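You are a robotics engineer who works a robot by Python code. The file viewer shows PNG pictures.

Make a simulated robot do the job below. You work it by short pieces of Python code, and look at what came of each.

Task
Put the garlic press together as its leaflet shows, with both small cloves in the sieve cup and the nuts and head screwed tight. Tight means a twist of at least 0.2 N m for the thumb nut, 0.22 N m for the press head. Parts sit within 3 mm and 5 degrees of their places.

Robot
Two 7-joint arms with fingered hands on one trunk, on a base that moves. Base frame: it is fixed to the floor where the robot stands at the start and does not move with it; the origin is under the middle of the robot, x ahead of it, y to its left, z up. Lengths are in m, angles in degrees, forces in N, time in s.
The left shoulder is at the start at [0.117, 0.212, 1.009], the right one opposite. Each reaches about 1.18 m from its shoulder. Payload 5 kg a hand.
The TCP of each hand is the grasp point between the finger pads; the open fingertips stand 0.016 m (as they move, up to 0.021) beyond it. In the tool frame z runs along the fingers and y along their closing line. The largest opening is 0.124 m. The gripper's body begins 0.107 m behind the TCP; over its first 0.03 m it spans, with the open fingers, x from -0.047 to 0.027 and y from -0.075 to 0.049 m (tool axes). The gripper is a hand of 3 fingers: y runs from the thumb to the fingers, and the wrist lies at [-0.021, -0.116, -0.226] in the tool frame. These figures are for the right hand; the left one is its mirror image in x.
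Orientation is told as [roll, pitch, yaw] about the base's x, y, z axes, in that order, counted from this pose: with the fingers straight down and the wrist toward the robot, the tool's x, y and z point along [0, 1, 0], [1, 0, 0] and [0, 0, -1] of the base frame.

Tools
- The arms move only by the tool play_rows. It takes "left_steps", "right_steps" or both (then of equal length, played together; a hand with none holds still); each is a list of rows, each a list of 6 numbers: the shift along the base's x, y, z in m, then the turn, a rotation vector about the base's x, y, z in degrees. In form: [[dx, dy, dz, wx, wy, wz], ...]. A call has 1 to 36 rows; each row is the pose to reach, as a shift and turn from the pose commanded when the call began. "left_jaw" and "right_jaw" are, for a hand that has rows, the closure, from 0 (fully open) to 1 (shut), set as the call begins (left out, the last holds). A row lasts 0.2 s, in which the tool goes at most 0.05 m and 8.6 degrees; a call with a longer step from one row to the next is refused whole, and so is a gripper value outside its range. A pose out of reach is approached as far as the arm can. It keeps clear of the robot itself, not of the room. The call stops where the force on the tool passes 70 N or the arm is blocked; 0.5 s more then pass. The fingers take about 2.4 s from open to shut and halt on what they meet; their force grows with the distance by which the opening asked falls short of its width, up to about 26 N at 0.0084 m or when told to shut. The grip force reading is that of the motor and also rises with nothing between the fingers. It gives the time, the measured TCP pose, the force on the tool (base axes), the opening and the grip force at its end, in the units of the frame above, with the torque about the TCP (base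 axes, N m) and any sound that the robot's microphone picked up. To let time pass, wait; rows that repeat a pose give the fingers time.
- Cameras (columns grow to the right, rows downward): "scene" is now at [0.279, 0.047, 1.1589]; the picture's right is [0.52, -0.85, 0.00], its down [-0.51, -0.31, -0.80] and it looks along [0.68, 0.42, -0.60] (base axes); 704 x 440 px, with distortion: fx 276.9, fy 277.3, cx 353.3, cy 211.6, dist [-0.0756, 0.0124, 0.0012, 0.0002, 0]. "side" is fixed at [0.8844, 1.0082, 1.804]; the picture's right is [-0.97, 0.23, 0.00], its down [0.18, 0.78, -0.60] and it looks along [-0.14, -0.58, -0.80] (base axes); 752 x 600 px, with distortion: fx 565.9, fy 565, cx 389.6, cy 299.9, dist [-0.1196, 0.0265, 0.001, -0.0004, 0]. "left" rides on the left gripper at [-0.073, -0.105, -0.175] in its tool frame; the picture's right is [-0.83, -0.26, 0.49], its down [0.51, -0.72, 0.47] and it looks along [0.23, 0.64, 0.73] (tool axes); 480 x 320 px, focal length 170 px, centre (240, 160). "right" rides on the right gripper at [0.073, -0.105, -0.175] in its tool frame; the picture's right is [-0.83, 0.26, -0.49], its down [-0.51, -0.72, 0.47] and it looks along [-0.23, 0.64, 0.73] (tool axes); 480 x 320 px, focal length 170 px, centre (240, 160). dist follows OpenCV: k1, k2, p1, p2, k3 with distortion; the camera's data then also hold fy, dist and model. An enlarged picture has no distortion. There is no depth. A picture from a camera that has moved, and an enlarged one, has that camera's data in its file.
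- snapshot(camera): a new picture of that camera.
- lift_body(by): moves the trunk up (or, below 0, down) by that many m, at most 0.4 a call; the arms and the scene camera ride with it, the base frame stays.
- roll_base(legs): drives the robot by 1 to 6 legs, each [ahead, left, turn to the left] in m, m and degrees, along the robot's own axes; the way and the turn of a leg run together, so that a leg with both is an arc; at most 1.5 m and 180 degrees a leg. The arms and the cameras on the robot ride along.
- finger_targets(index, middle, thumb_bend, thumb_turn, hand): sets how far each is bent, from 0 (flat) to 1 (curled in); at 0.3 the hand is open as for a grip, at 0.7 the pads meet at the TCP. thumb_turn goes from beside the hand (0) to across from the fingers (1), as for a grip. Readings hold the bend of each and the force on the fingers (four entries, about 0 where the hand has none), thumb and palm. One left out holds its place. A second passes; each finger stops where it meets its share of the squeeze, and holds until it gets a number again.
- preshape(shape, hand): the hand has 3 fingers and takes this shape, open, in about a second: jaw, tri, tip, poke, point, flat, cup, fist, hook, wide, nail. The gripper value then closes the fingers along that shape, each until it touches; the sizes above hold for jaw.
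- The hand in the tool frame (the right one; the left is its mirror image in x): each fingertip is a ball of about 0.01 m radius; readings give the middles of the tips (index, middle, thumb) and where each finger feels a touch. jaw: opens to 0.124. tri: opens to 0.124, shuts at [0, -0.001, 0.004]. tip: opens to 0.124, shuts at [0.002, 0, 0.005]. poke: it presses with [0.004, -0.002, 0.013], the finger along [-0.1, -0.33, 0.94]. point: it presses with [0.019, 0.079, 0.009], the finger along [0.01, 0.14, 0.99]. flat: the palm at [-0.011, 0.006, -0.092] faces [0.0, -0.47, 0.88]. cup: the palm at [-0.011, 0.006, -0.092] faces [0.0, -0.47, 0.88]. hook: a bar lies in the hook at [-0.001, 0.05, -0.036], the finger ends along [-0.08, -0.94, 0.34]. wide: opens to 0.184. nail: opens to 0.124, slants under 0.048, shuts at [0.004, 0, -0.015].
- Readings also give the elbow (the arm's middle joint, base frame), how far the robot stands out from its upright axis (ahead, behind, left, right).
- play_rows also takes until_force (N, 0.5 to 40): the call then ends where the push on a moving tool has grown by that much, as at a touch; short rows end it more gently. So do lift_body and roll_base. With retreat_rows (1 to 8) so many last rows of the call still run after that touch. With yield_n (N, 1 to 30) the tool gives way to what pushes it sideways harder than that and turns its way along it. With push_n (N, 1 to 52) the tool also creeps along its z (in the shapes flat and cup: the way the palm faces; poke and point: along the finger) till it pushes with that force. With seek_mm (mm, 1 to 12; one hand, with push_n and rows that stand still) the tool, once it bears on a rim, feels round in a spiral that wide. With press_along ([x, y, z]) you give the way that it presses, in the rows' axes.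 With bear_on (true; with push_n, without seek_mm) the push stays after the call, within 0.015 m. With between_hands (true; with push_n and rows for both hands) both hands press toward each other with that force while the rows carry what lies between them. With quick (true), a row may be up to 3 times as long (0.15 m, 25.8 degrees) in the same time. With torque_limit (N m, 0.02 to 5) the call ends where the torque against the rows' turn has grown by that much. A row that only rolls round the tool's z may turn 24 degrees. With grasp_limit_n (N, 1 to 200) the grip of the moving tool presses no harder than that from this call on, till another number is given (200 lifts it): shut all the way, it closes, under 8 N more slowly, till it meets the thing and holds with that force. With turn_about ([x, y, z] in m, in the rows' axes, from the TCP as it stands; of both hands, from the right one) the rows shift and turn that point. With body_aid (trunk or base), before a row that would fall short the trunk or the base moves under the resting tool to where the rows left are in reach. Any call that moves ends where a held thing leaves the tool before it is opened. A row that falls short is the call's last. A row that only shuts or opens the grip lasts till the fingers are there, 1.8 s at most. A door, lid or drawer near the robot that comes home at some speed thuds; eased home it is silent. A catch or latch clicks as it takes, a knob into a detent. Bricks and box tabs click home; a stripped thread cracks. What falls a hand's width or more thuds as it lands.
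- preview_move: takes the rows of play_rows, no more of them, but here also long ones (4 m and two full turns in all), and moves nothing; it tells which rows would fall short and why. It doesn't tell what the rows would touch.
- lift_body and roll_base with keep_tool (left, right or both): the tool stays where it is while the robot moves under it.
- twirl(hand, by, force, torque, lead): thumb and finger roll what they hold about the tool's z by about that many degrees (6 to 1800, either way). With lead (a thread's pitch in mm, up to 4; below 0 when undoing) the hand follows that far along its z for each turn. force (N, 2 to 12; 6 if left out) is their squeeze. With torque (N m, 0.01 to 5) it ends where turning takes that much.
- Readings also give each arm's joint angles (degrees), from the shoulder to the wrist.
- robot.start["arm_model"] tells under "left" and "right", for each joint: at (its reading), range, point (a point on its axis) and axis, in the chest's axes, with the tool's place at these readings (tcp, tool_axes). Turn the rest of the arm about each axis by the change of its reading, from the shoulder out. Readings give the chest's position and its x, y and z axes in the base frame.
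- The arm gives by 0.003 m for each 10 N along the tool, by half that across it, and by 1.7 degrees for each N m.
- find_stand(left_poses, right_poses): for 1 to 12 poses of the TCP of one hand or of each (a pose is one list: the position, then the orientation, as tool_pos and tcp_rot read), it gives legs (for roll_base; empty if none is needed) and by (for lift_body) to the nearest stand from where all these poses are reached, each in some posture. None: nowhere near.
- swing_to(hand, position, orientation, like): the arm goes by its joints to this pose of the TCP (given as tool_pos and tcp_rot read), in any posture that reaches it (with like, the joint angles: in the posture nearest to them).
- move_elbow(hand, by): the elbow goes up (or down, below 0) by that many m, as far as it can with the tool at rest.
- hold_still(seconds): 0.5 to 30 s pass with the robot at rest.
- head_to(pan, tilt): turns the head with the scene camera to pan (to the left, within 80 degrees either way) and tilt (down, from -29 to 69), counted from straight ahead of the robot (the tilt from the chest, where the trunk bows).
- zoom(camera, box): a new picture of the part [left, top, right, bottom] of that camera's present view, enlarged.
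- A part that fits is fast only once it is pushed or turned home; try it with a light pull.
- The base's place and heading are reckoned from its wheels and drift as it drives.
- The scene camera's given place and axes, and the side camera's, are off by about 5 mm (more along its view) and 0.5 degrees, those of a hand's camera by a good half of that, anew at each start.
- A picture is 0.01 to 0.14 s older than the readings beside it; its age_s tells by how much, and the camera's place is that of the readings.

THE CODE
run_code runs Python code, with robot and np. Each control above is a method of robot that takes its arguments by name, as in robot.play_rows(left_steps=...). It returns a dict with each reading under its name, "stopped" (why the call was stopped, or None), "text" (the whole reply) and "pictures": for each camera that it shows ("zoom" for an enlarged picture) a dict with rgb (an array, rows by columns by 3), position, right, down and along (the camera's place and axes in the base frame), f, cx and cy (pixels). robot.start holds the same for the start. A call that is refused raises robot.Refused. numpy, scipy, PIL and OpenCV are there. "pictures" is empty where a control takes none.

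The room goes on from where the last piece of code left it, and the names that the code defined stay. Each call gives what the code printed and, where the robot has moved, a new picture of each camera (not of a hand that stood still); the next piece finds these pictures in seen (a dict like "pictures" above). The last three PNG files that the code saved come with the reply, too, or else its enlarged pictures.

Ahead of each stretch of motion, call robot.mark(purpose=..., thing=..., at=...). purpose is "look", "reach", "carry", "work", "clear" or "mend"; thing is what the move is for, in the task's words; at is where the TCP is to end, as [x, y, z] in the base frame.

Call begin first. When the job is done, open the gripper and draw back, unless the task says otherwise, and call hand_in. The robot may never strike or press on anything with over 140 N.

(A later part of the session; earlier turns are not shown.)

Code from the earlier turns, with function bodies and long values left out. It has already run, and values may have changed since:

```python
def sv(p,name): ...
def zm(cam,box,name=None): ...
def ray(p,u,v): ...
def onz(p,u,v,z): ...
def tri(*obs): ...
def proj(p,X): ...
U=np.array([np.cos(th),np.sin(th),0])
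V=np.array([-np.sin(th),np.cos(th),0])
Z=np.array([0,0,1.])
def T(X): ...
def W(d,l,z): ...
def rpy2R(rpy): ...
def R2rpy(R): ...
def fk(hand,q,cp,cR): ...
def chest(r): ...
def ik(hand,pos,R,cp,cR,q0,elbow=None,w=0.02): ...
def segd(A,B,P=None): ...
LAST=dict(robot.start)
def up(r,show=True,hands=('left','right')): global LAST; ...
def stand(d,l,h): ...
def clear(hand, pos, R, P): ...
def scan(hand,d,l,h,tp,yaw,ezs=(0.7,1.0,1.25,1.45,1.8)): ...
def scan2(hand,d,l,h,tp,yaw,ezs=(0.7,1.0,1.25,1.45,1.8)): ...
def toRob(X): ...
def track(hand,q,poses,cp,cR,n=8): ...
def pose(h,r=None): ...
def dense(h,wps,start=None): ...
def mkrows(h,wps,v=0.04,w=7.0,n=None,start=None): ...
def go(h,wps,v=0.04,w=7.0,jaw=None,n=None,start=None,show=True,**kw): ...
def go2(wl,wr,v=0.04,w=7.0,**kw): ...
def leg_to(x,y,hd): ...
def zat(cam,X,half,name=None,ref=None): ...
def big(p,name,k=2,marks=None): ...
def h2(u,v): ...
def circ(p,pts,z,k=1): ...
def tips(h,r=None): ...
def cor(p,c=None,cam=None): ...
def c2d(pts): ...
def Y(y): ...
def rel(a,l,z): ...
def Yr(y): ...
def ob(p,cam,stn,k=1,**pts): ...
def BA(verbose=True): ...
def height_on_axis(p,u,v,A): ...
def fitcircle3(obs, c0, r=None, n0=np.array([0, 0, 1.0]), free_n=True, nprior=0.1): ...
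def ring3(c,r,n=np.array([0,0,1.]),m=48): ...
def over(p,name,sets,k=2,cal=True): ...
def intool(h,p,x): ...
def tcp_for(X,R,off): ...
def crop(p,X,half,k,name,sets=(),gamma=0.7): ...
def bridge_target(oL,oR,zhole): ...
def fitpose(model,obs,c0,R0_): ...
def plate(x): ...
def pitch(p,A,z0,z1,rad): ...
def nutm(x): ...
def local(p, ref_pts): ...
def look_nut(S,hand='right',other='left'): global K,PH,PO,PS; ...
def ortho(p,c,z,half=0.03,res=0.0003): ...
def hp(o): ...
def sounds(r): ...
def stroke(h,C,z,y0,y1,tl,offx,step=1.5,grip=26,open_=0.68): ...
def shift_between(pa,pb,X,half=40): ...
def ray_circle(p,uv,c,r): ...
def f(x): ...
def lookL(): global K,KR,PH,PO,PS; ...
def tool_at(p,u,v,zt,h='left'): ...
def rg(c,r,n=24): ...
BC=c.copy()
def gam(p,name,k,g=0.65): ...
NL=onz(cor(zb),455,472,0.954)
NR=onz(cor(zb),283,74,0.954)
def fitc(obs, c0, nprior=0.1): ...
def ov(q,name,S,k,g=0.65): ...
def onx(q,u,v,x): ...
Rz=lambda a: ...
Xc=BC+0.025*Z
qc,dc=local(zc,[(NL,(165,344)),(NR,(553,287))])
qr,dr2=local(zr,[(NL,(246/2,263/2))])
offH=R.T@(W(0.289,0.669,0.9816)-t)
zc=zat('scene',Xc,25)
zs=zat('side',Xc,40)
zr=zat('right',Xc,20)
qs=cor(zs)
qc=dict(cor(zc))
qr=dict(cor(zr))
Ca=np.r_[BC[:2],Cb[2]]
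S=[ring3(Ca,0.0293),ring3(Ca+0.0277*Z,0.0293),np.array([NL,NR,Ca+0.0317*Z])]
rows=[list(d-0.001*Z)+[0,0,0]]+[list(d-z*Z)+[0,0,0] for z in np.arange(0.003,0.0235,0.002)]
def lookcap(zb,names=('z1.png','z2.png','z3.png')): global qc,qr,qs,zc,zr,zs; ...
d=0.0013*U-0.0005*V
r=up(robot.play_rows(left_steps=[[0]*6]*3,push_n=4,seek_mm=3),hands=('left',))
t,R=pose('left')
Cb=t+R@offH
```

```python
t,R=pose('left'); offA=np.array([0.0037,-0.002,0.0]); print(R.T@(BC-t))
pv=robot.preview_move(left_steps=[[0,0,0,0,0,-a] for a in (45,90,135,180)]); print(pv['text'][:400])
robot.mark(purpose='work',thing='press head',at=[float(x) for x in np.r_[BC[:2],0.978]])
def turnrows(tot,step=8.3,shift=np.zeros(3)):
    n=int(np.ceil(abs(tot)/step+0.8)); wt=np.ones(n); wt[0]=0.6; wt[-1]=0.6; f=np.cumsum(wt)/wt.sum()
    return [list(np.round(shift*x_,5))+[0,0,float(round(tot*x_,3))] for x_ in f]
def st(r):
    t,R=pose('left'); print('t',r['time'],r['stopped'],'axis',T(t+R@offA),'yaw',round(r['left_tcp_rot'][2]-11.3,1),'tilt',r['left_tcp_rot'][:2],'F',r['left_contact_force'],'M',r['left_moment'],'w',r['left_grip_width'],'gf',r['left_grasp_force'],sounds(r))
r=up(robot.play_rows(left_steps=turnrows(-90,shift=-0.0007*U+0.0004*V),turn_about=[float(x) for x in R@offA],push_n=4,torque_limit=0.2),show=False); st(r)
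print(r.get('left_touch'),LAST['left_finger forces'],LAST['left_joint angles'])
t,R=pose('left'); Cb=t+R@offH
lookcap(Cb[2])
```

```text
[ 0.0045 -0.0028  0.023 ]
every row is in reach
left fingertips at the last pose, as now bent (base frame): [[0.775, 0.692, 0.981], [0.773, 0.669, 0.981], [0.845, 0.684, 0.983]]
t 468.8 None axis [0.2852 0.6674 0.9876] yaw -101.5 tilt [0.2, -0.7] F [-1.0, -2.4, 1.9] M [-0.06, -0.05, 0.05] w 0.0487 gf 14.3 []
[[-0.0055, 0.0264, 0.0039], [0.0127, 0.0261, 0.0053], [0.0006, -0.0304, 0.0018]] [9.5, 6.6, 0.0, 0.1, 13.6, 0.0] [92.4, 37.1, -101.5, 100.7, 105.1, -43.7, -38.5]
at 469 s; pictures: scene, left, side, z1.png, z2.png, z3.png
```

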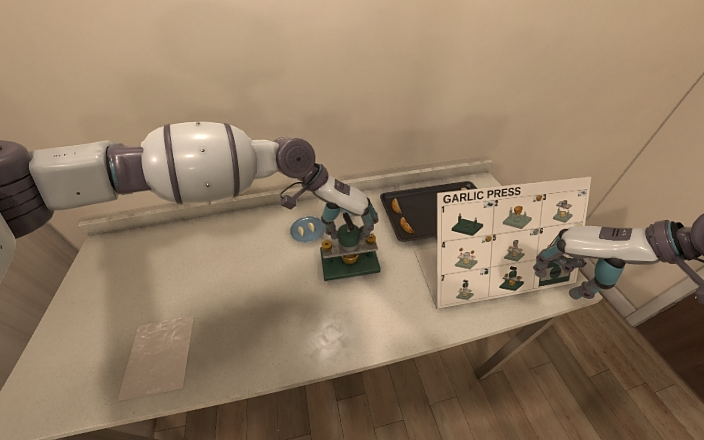

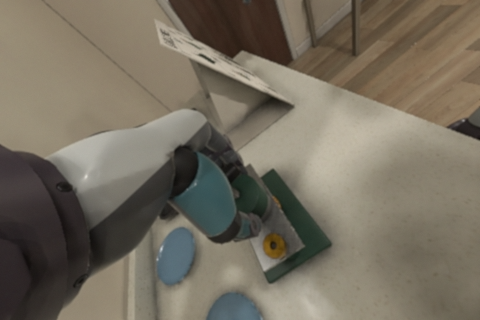

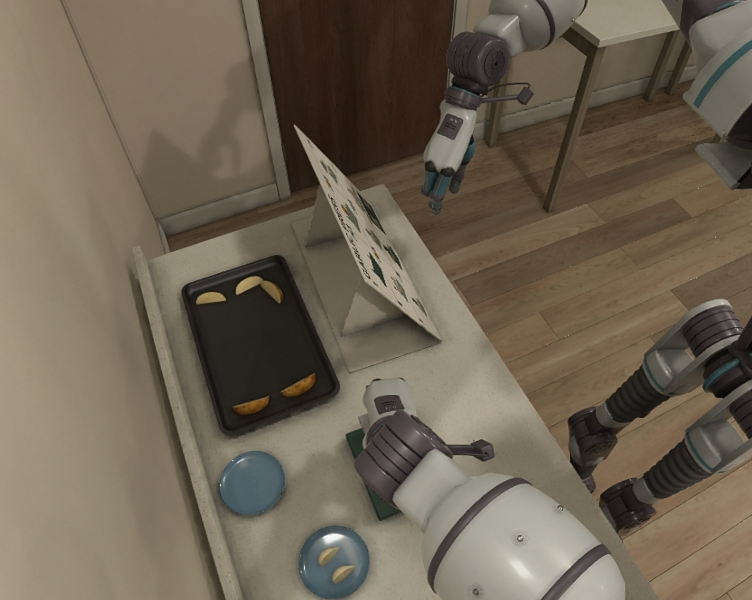

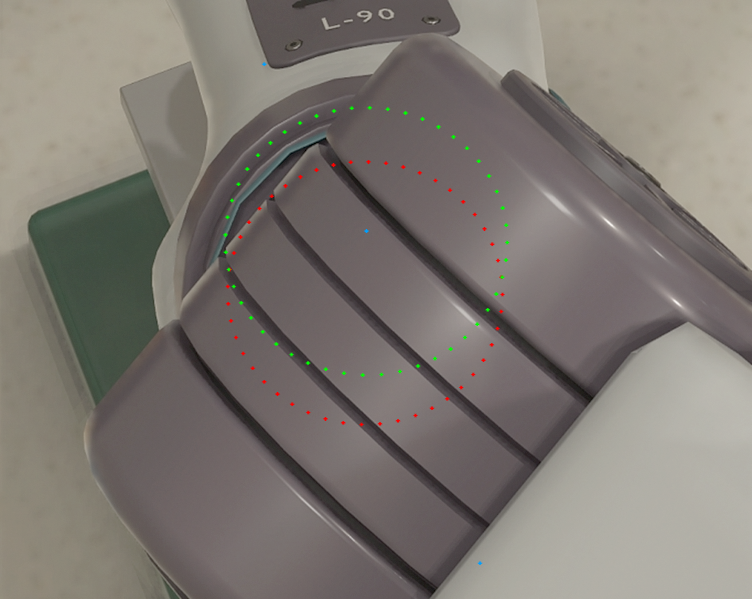

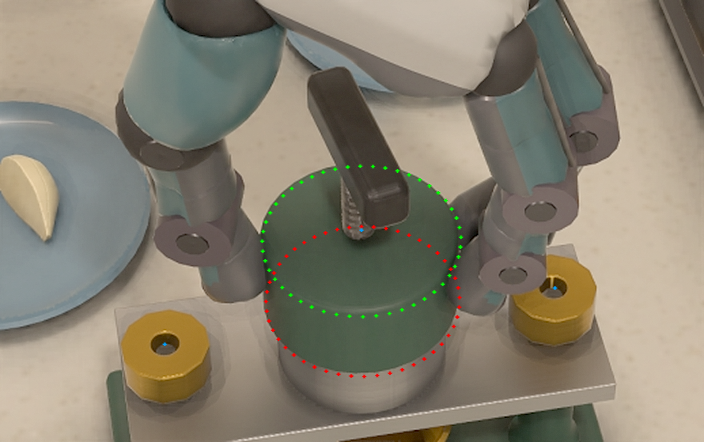

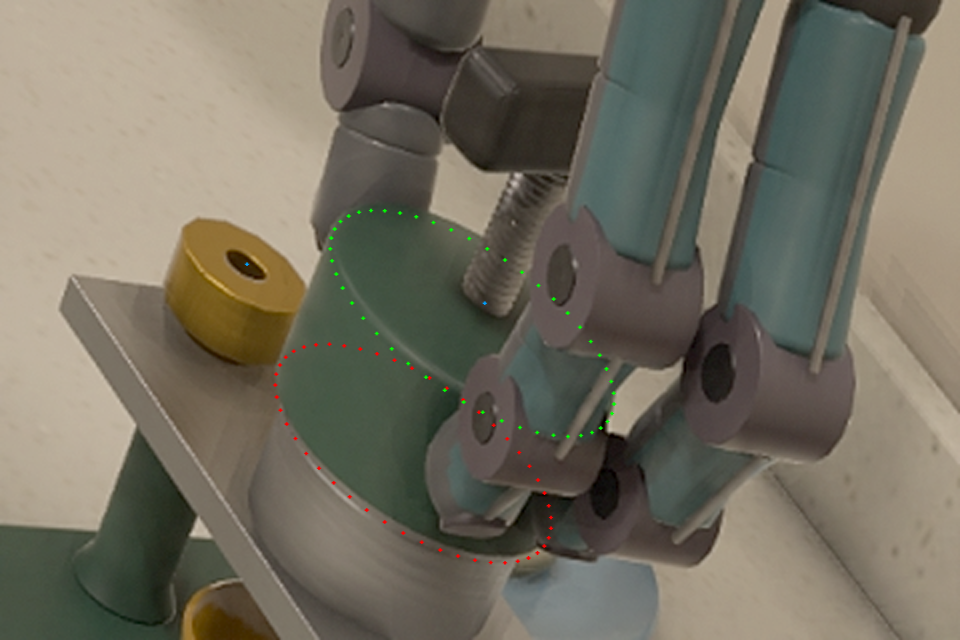

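```python
t,R=pose('left'); F=np.array(LAST['left_contact_force']); sh=np.r_[F[:2]*0.0003,0]
r=up(robot.play_rows(left_steps=turnrows(-90,shift=sh),turn_about=[float(x) for x in R@offA],push_n=4,torque_limit=0.2),show=False); st(r)
print(r.get('left_touch'),LAST['left_finger forces'],LAST['left_joint angles'])
t,R=pose('left'); Cb=t+R@offH
lookcap(Cb[2])
```

```text
t 471.7 None axis [0.2854 0.6678 0.9856] yaw 168.5 tilt [0.2, -0.6] F [0.2, -0.2, 1.6] M [-0.01, 0.1, 0.02] w 0.049 gf 13.7 []
[[-0.0061, 0.0257, 0.0038], [0.0128, 0.0258, 0.0057], [0.0017, -0.031, 0.0019]] [8.4, 5.7, 0.1, 0.0, 14.2, 0.0] [88.1, 17.5, -93.9, 76.5, 113.8, -101.0, -121.1]
at 472 s; pictures: scene, left, side, z1.png, z2.png, z3.png
```

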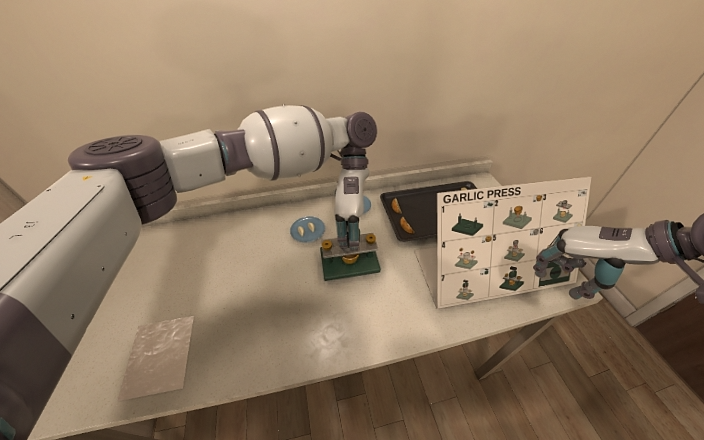

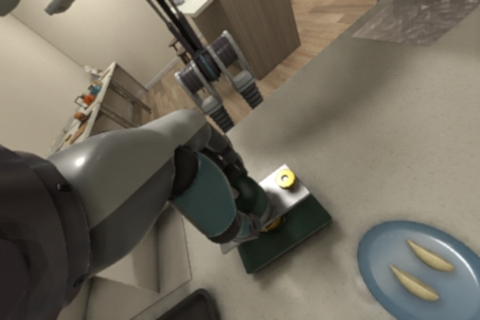

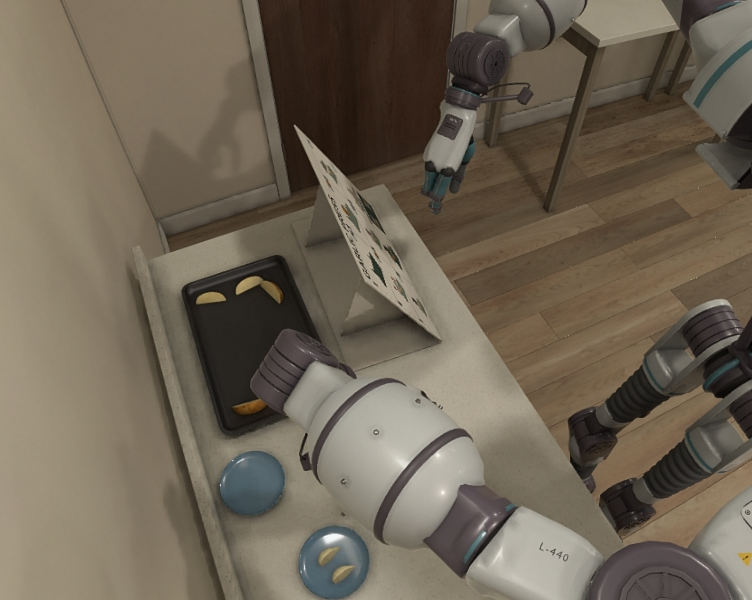

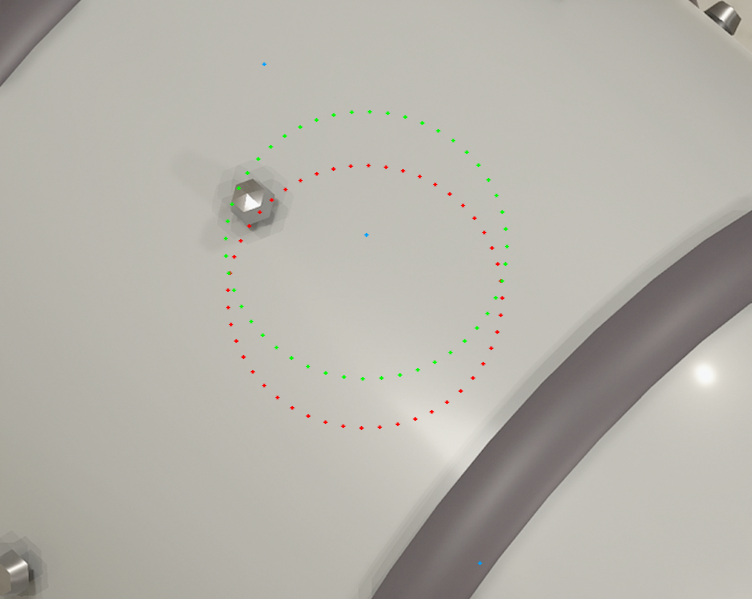

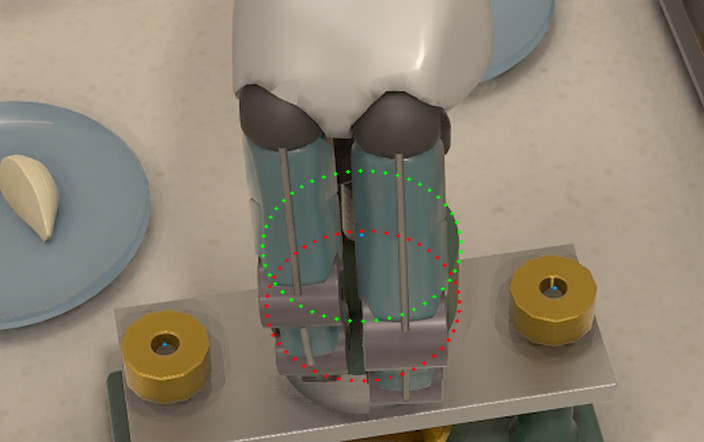

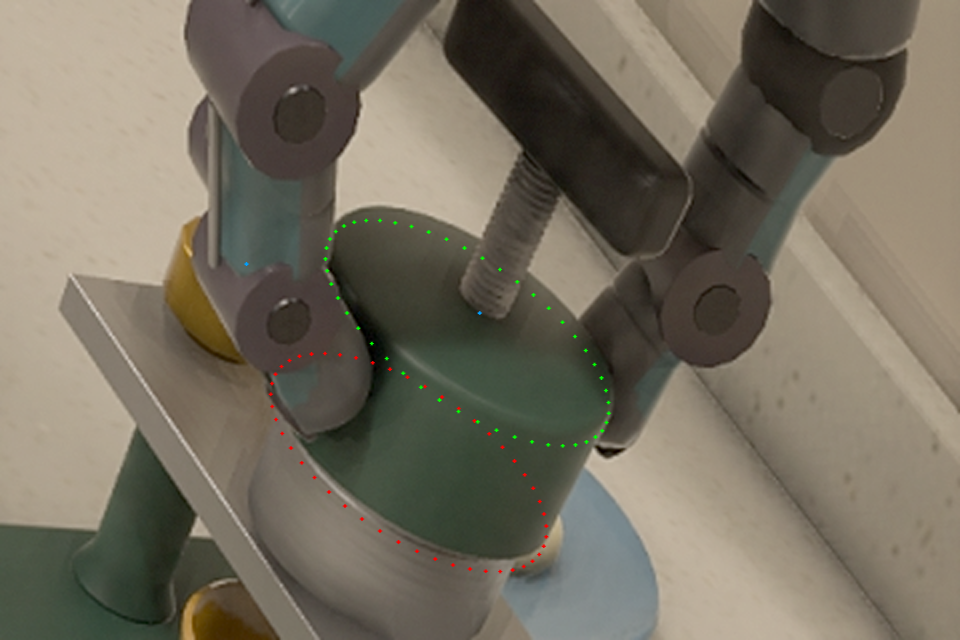

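```python
AX=W(0.285,0.667,0)
def back(ang,z):
    t,R=pose('left'); a=t+R@offA; sh=np.r_[AX[:2]-a[:2],z-t[2]]
    r=up(robot.play_rows(left_steps=[[0]*6]+turnrows(ang,shift=sh),left_jaw=0.47,turn_about=[float(x) for x in R@offA]),show=False); st(r); return r
def grip(f=14):
    r=up(robot.play_rows(left_steps=[[0]*6]*3,left_jaw=1.0,grasp_limit_n=f),show=False); st(r); print('  ',r.get('left_touch'),LAST['left_finger forces']); 
    ff=LAST['left_finger forces']; return r['stopped'] is None and ff[4]>6 and min(ff[:2])>1 and 0.045<LAST['left_grip_width']<0.054
def stroke(ang,lim=0.15,step=8.3):
    t,R=pose('left'); a=t+R@offA; sh=np.r_[(AX[:2]-a[:2])*0.7,-0.003*abs(ang)/360]
    r=up(robot.play_rows(left_steps=turnrows(-ang,step,shift=sh),turn_about=[float(x) for x in R@offA],torque_limit=lim),show=False); st(r); return r
r=back(180,0.9875)
zr0=zat('right',Xc,20); gam(zr0,'z0.png',2)
if r['stopped'] is None and grip():
    r=stroke(180)
zr=zat('right',Xc,20); gam(zr,'z1.png',2); zc=zat('scene',Xc,25); gam(zc,'z2.png',1)
```

```text
t 478.0 None axis [0.2851 0.6677 0.988 ] yaw -11.2 tilt [-0.3, -0.5] F [-0.1, 0.2, 0.0] M [-0.01, 0.01, 0.01] w 0.0658 gf 0.1 []
t 479.6 None axis [0.2856 0.6677 0.9876] yaw -11.3 tilt [0.0, -0.4] F [-0.8, -0.7, -0.1] M [0.02, 0.03, 0.0] w 0.0491 gf 14.1 []
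   [[-0.0071, 0.0248, 0.0042], [0.0143, 0.026, 0.0053], [0.001, -0.0308, 0.0018]] [7.7, 5.2, 0.0, 0.0, 13.2, 0.0]
t 484.6 None axis [0.2861 0.6673 0.9862] yaw -191.3 tilt [0.4, -0.3] F [-0.8, 7.5, 3.8] M [0.05, 0.13, 0.07] w 0.048 gf 14.0 []
at 485 s; pictures: scene, side, z0.png, z1.png, z2.png
```

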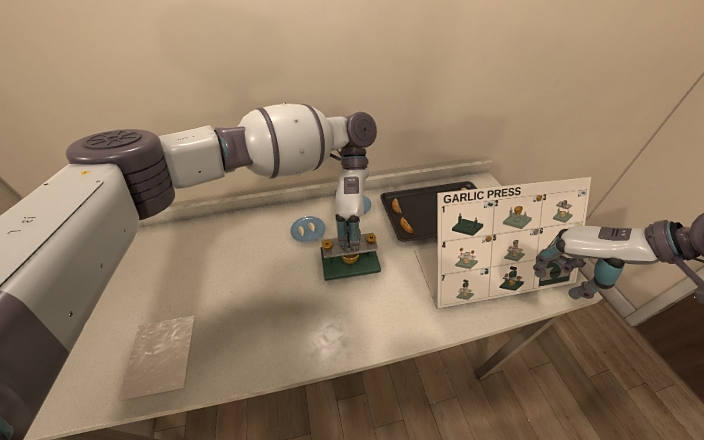

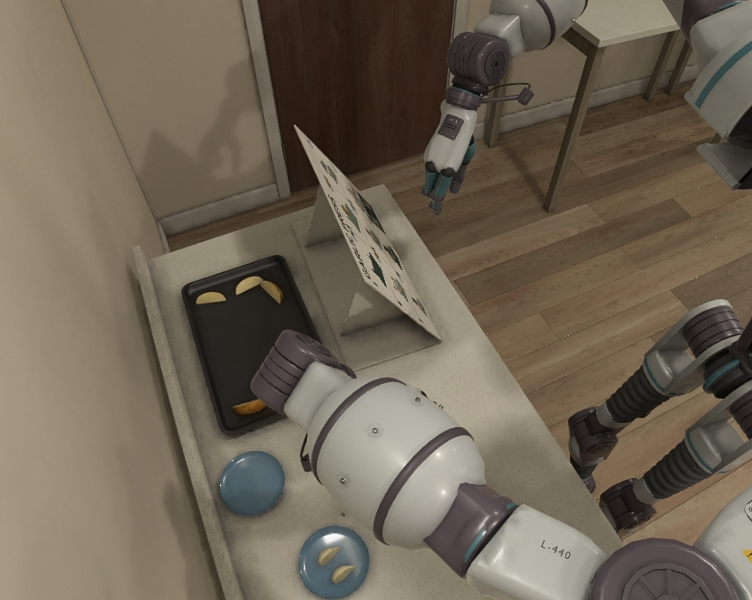

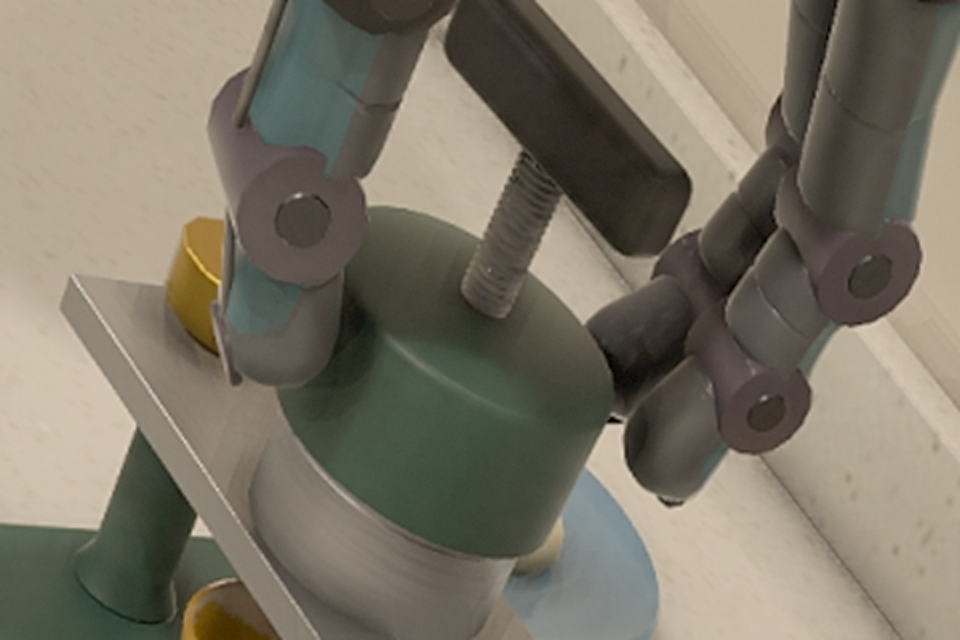

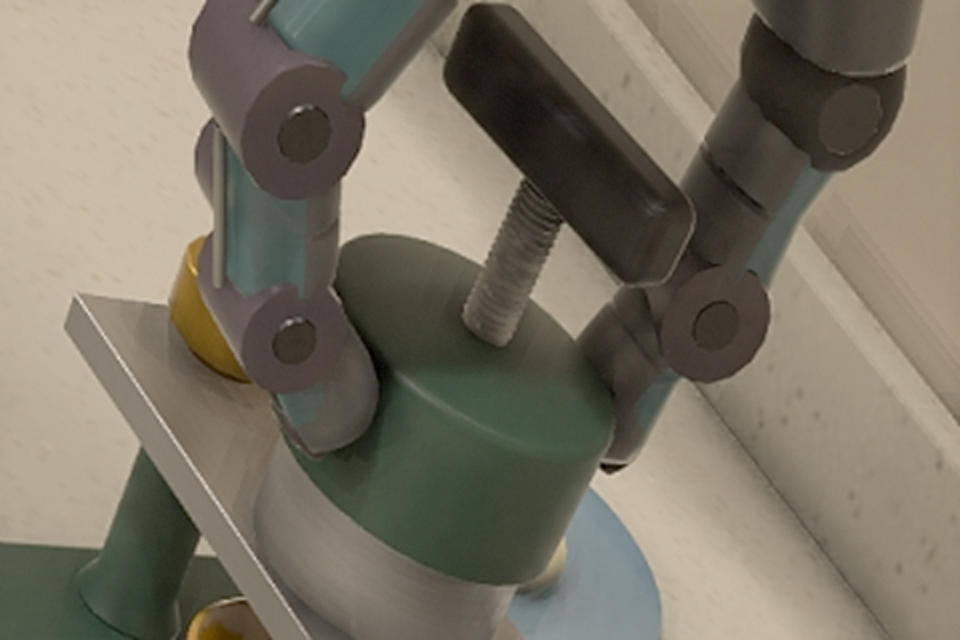

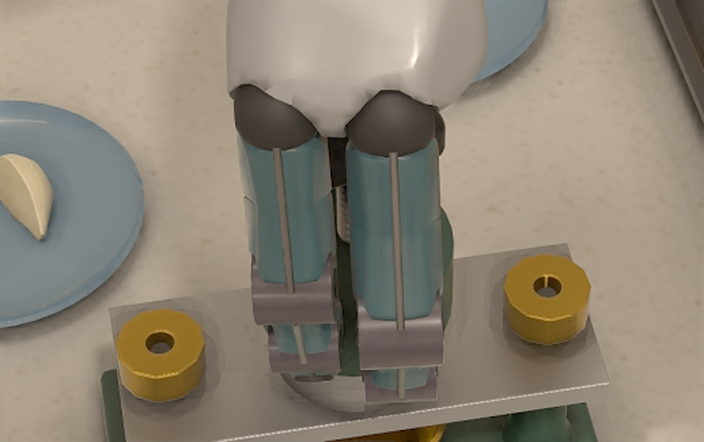

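```python
def stroke(ang,lim=0.15,step=8.3,bias=0.0009):
    t,R=pose('left'); sh=bias*V*abs(ang)/180-0.003*abs(ang)/360*Z
    r=up(robot.play_rows(left_steps=turnrows(-ang,step,shift=sh),turn_about=[float(x) for x in R@offA],torque_limit=lim),show=False); st(r); return r
r=back(180,0.9865)
zr0=zat('right',Xc,20); gam(zr0,'z0.png',2); zs0=zat('side',Xc,40); gam(zs0,'z1.png',1)
if r['stopped'] is None and grip():
    r=stroke(180)
zr=zat('right',Xc,20); gam(zr,'z2.png',2)
```

```text
t 491.2 None axis [0.283  0.6647 0.9855] yaw -11.4 tilt [-0.4, -0.3] F [0.1, -0.1, 0.2] M [0.02, 0.0, -0.02] w 0.066 gf 0.1 []
t 493.0 None axis [0.2831 0.6648 0.9851] yaw -11.4 tilt [-0.3, -0.4] F [-0.1, -0.4, 0.2] M [0.0, 0.0, -0.02] w 0.0495 gf 14.1 []
   [[-0.0059, 0.0247, 0.0052], [0.0142, 0.0266, 0.0057], [0.0018, -0.0296, 0.0031]] [7.5, 5.3, 0.0, 0.0, 12.8, 0.0]
t 498.0 None axis [0.2851 0.6687 0.9833] yaw -191.0 tilt [-0.1, -0.4] F [0.8, 9.1, 0.1] M [0.02, 0.03, 0.06] w 0.048 gf 13.8 []
at 498 s; pictures: scene, side, z0.png, z1.png, z2.png
```

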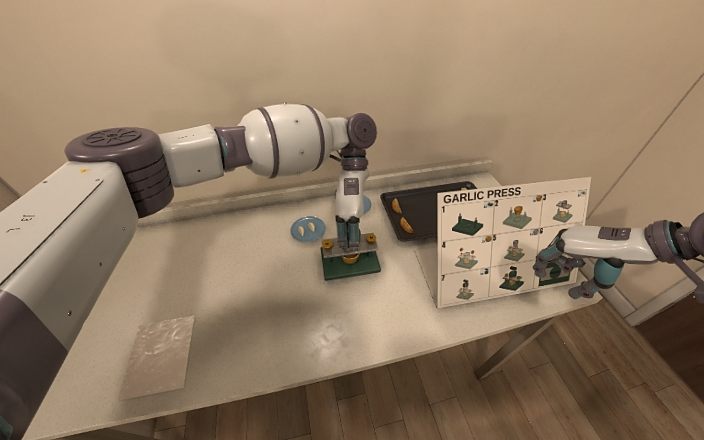

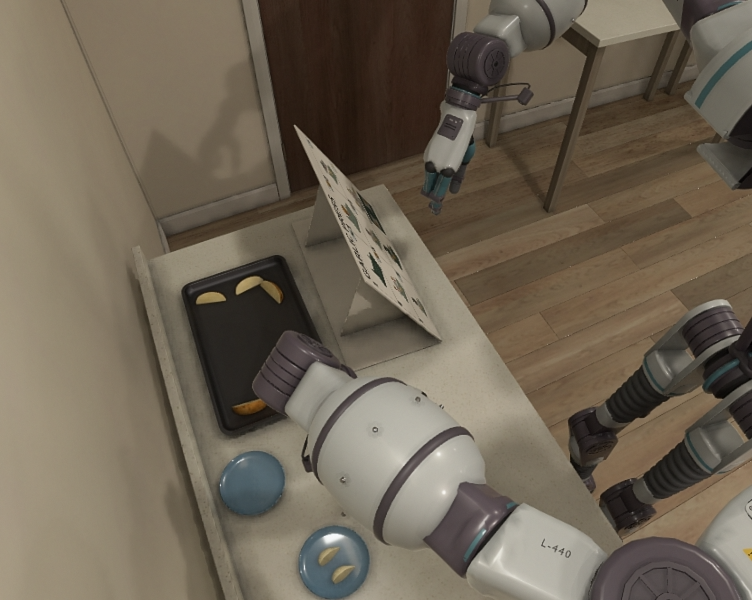

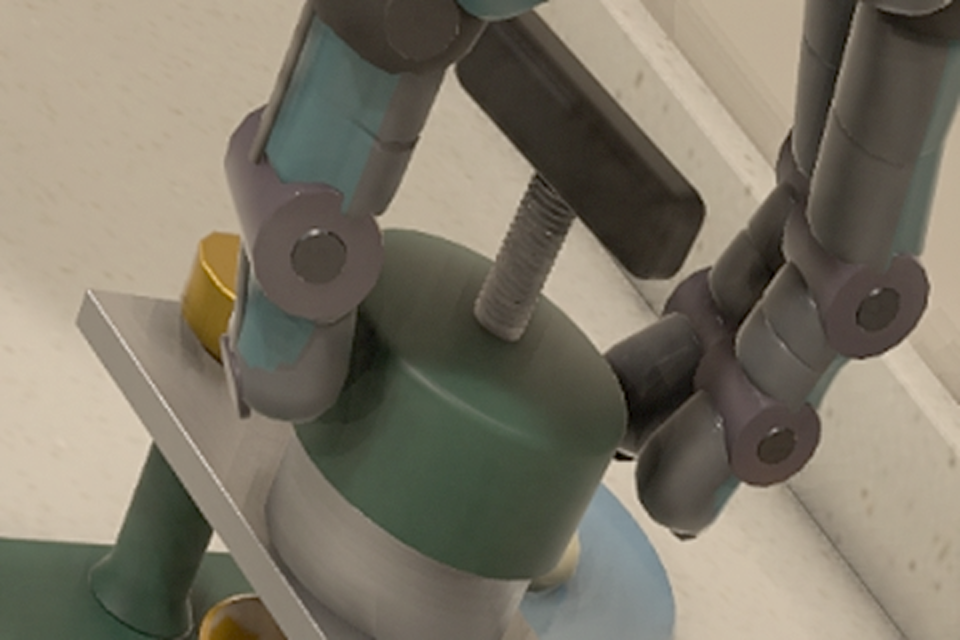

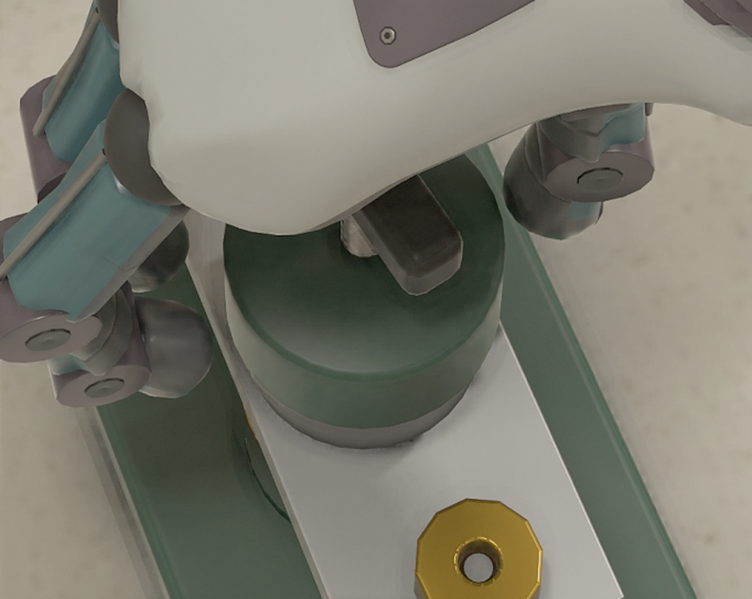

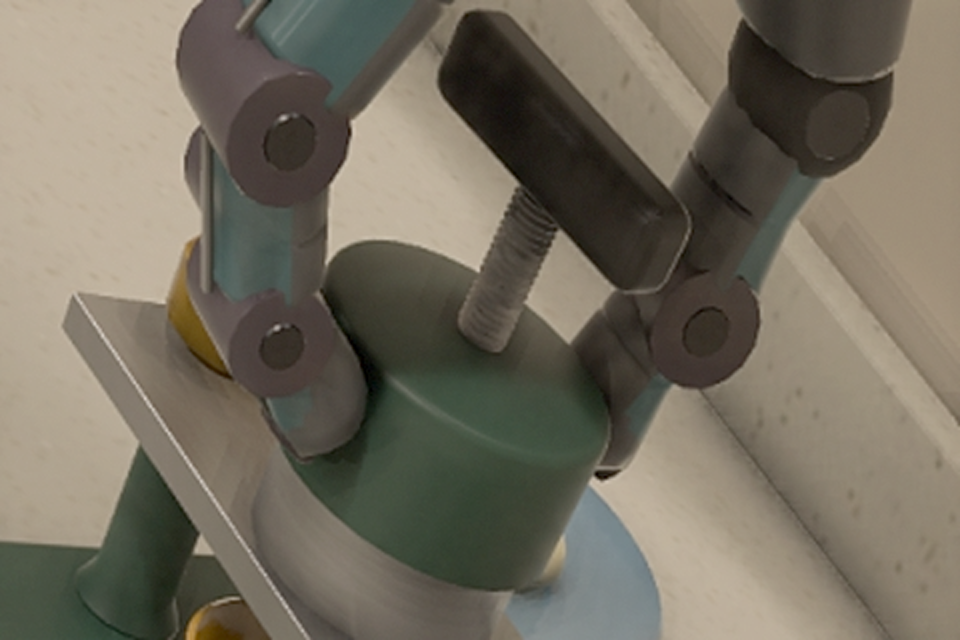

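```python
AX=W(0.2852,0.6675,0)
def back(ang,z):
    r=up(robot.play_rows(left_steps=[[0]*6],left_jaw=0.47),show=False); st(r)
    t,R=pose('left'); a=t+R@offA; sh=np.r_[AX[:2]-a[:2],z-t[2]]
    r=up(robot.play_rows(left_steps=turnrows(ang,shift=sh),turn_about=[float(x) for x in R@offA]),show=False); st(r); return r
def axM(r):
    t,R=pose('left'); F=np.array(r.get('left_mean force',r['left_contact_force'])); return round(r['left_moment'][2]-np.cross(np.r_[AX[:2]-t[:2],0],F)[2],3)
def stroke(ang,lim=0.15,step=8.3,bias=0.0005):
    t,R=pose('left'); sh=bias*V*abs(ang)/180-0.0028*abs(ang)/360*Z
    r=up(robot.play_rows(left_steps=turnrows(-ang,step,shift=sh),turn_about=[float(x) for x in np.r_[AX[:2]-t[:2],0]],torque_limit=lim),show=False); st(r); print('   M axis',axM(r)); return r
r=back(180,0.9848)
zr0=zat('right',Xc,20); gam(zr0,'z0.png',2); zs0=zat('side',Xc,40); gam(zs0,'z1.png',1)
if r['stopped'] is None and grip():
    r=stroke(180)
zr=zat('right',Xc,20); gam(zr,'z2.png',2)
```

```text
t 500.0 None axis [0.2834 0.6666 0.9849] yaw -191.0 tilt [-0.1, -0.4] F [0.2, -0.8, 0.4] M [0.02, 0.02, 0.01] w 0.0668 gf 0.0 []
t 505.1 None axis [0.286  0.6677 0.9855] yaw -11.4 tilt [-0.2, -0.4] F [0.3, 0.7, -0.1] M [0.06, -0.02, 0.01] w 0.0664 gf 0.0 []
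t 506.7 None axis [0.285  0.6689 0.9853] yaw -11.5 tilt [-0.1, -0.5] F [1.9, 0.4, -0.8] M [0.04, -0.07, -0.01] w 0.0501 gf 13.9 []
   [[-0.0071, 0.0254, 0.0043], [0.013, 0.0256, 0.0051], [0.0007, -0.0309, 0.0021]] [8.1, 4.5, 0.0, 0.1, 12.3, 0.0]
t 511.8 None axis [0.2853 0.6668 0.9828] yaw 168.5 tilt [0.2, -0.5] F [-4.9, 5.3, -0.6] M [-0.02, 0.02, 0.05] w 0.0487 gf 14.2 []
   M axis 0.056
at 512 s; pictures: scene, side, z0.png, z1.png, z2.png
```

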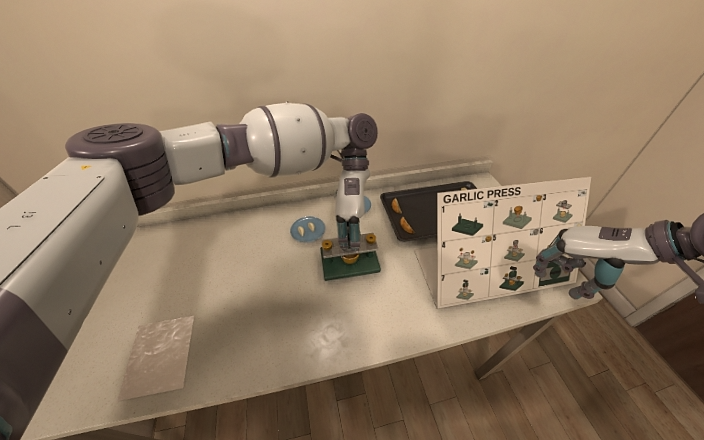

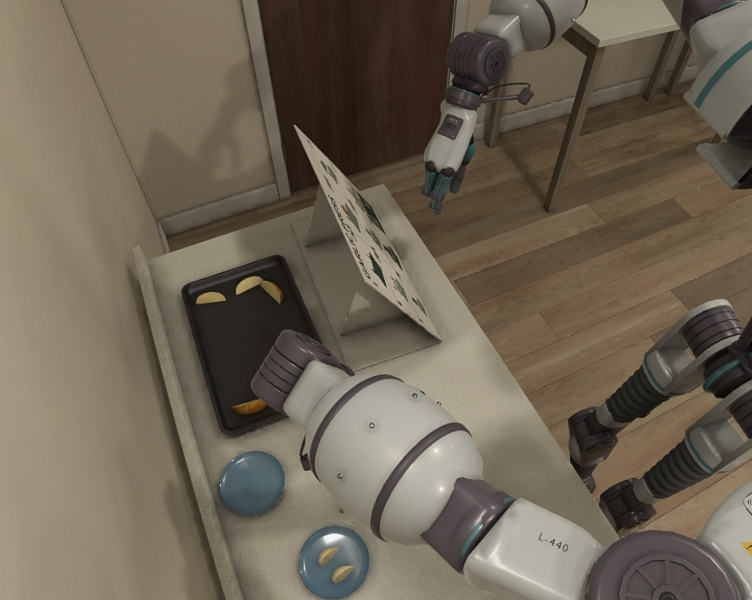

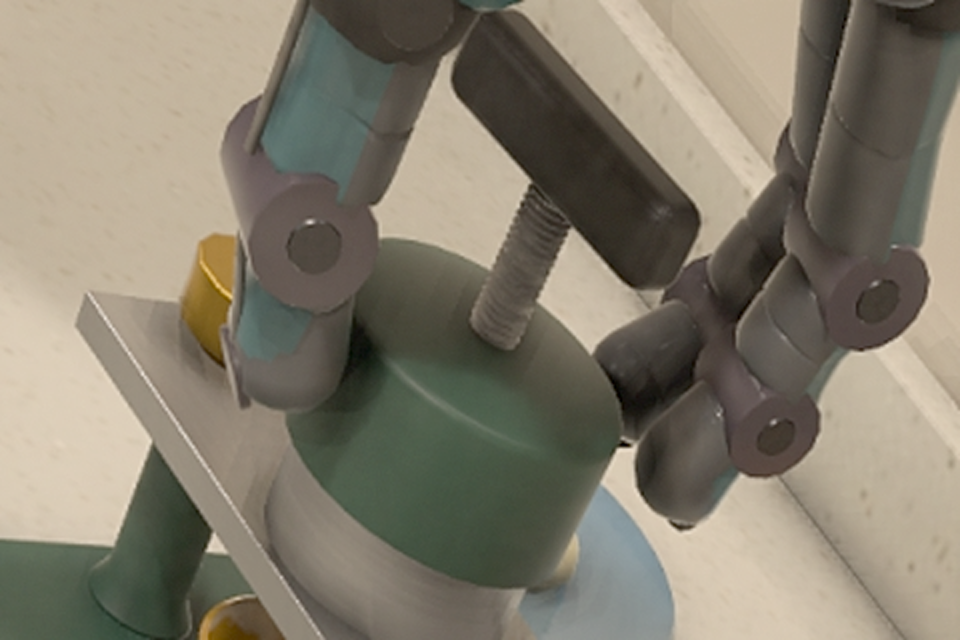

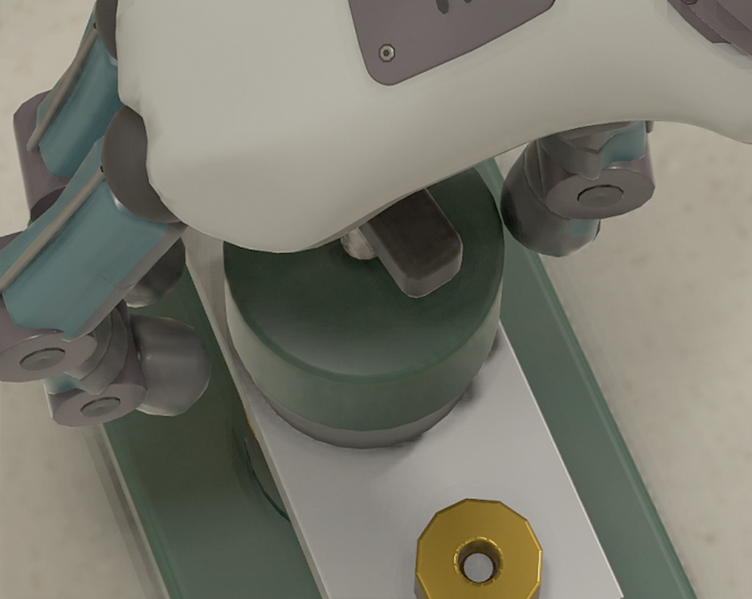

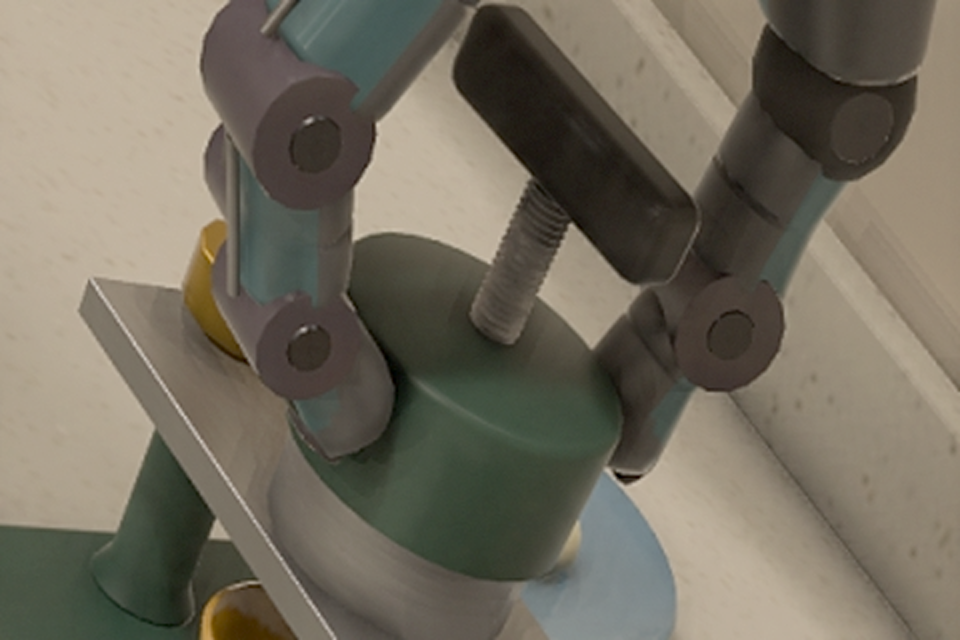

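```python
r=back(180,0.983)
zr0=zat('right',Xc,20); gam(zr0,'z0.png',2); zs0=zat('side',Xc,40); gam(zs0,'z1.png',1)
if r['stopped'] is None and grip():
    r=stroke(180,bias=0.001)
zr=zat('right',Xc,20); gam(zr,'z2.png',2)
```

```text
t 513.5 None axis [0.2844 0.6664 0.9834] yaw 168.5 tilt [0.2, -0.5] F [-0.3, 0.1, 0.8] M [-0.01, -0.01, 0.0] w 0.0658 gf 0.0 []
t 518.6 None axis [0.2871 0.6655 0.983 ] yaw -11.2 tilt [-0.1, -0.2] F [0.3, 0.5, 0.4] M [-0.01, 0.02, -0.01] w 0.0665 gf 0.0 []
t 520.3 None axis [0.2869 0.6658 0.9825] yaw -11.3 tilt [0.0, -0.2] F [0.6, 0.9, 0.9] M [0.0, -0.01, 0.03] w 0.0485 gf 14.0 []
   [[-0.006, 0.0231, 0.0042], [0.0138, 0.0242, 0.004], [0.0012, -0.0328, 0.003]] [9.2, 5.2, 0.0, 0.0, 14.3, 0.0]
t 525.3 None axis [0.2821 0.6693 0.9812] yaw 168.3 tilt [-0.1, -0.7] F [2.3, -1.8, -0.6] M [-0.02, -0.01, 0.02] w 0.0474 gf 14.1 []
   M axis 0.019
at 525 s; pictures: scene, left, side, z0.png, z1.png, z2.png
```

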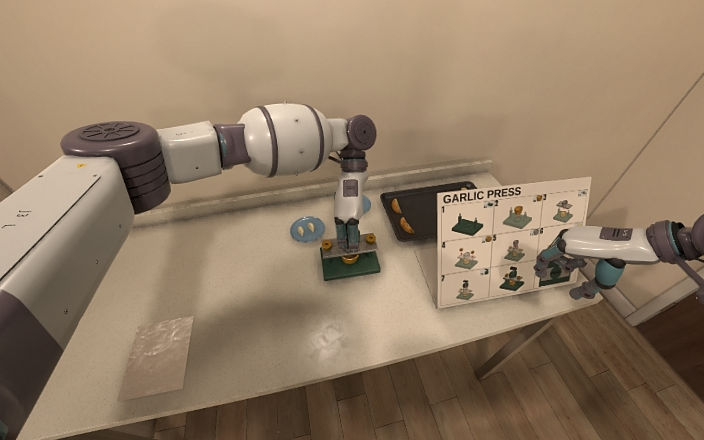

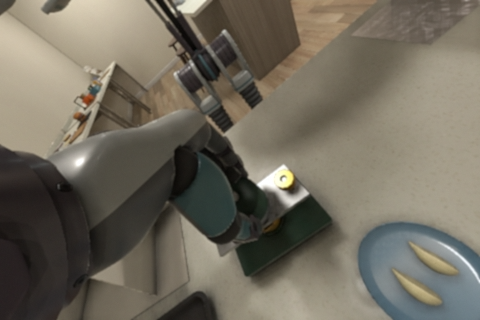

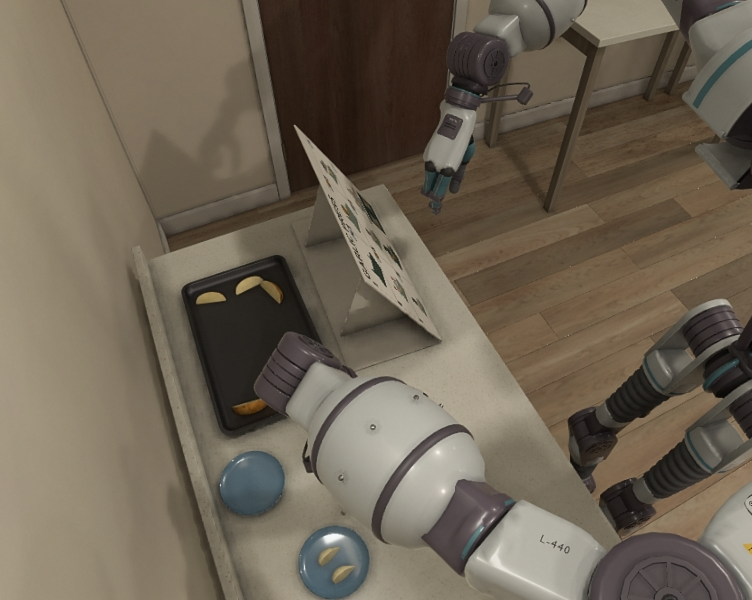

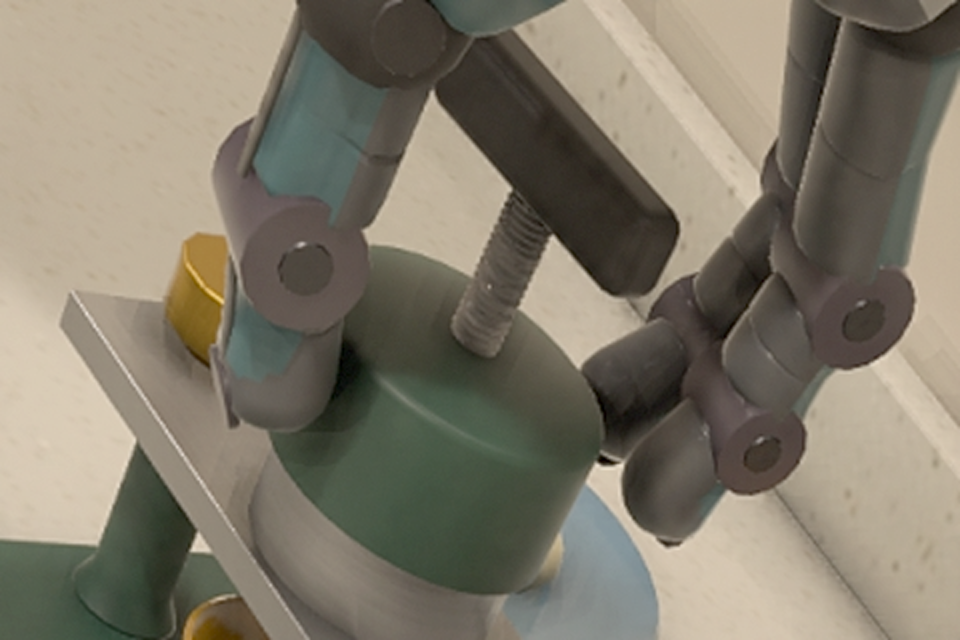

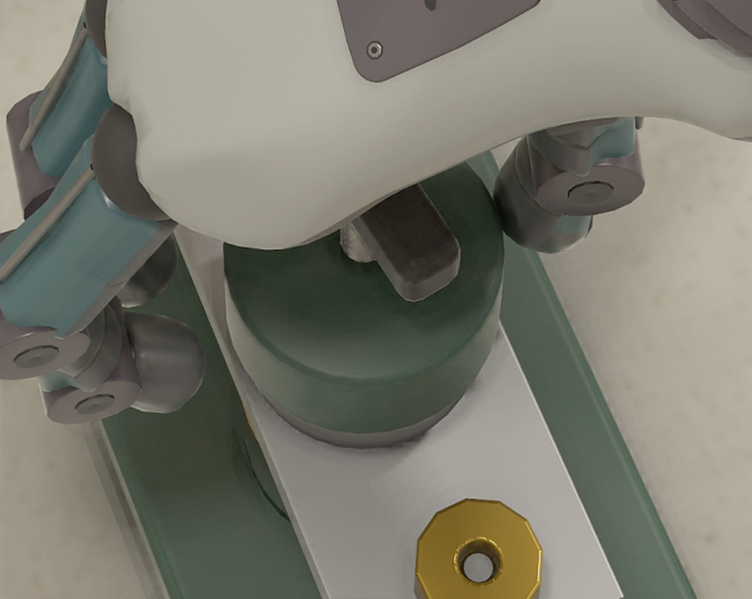

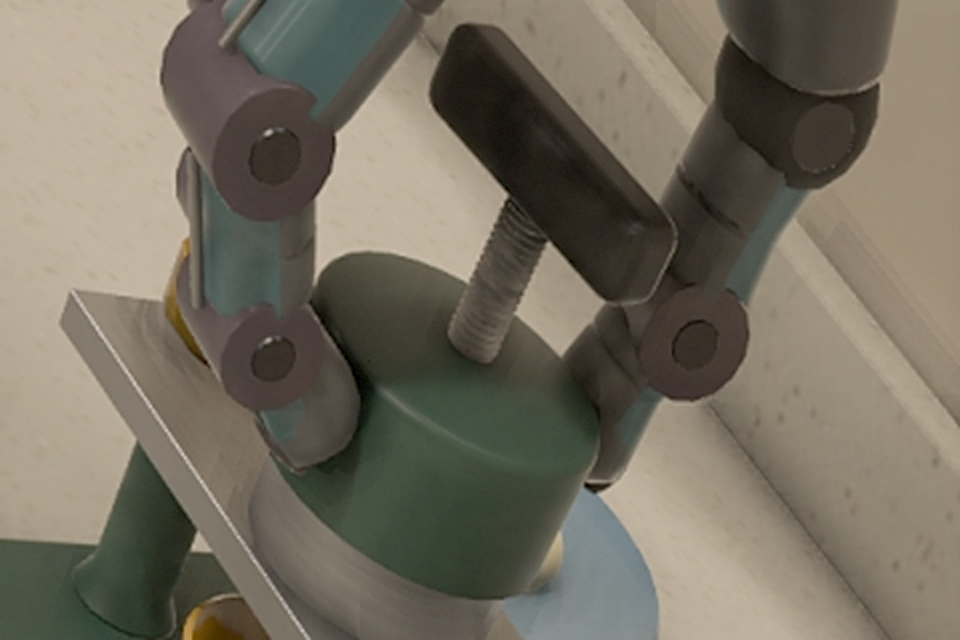

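```python
r=back(180,0.9818)
zr0=zat('right',Xc,20); gam(zr0,'z0.png',2); zs0=zat('side',Xc,40); gam(zs0,'z1.png',1)
if r['stopped'] is None and grip():
    r=stroke(180,bias=0.0008,step=7)
zr=zat('right',Xc,20); gam(zr,'z2.png',2)
```

```text
t 526.6 None axis [0.2834 0.6703 0.98  ] yaw 168.7 tilt [-0.2, -0.6] F [-0.8, 0.1, 0.2] M [0.01, -0.04, 0.01] w 0.0668 gf 0.0 []
t 531.6 None axis [0.2834 0.6681 0.984 ] yaw -11.1 tilt [-0.1, -0.2] F [0.0, 0.7, -0.1] M [-0.03, -0.02, 0.01] w 0.0659 gf 0.0 []
t 533.9 None axis [0.2834 0.6684 0.9835] yaw -11.5 tilt [0.2, -0.2] F [2.4, -3.2, -0.1] M [0.02, 0.01, 0.0] w 0.0498 gf 13.7 []
   [[-0.0059, 0.0263, 0.0037], [0.0135, 0.0271, 0.0042], [0.0012, -0.0309, 0.0029]] [9.6, 5.1, 0.0, 0.0, 12.3, 0.0]
t 539.8 None axis [0.2862 0.667  0.981 ] yaw 168.5 tilt [0.1, -0.4] F [-3.7, 0.0, 0.4] M [-0.01, 0.04, 0.01] w 0.0494 gf 13.7 []
   M axis 0.023
at 540 s; pictures: scene, left, side, z0.png, z1.png, z2.png
```

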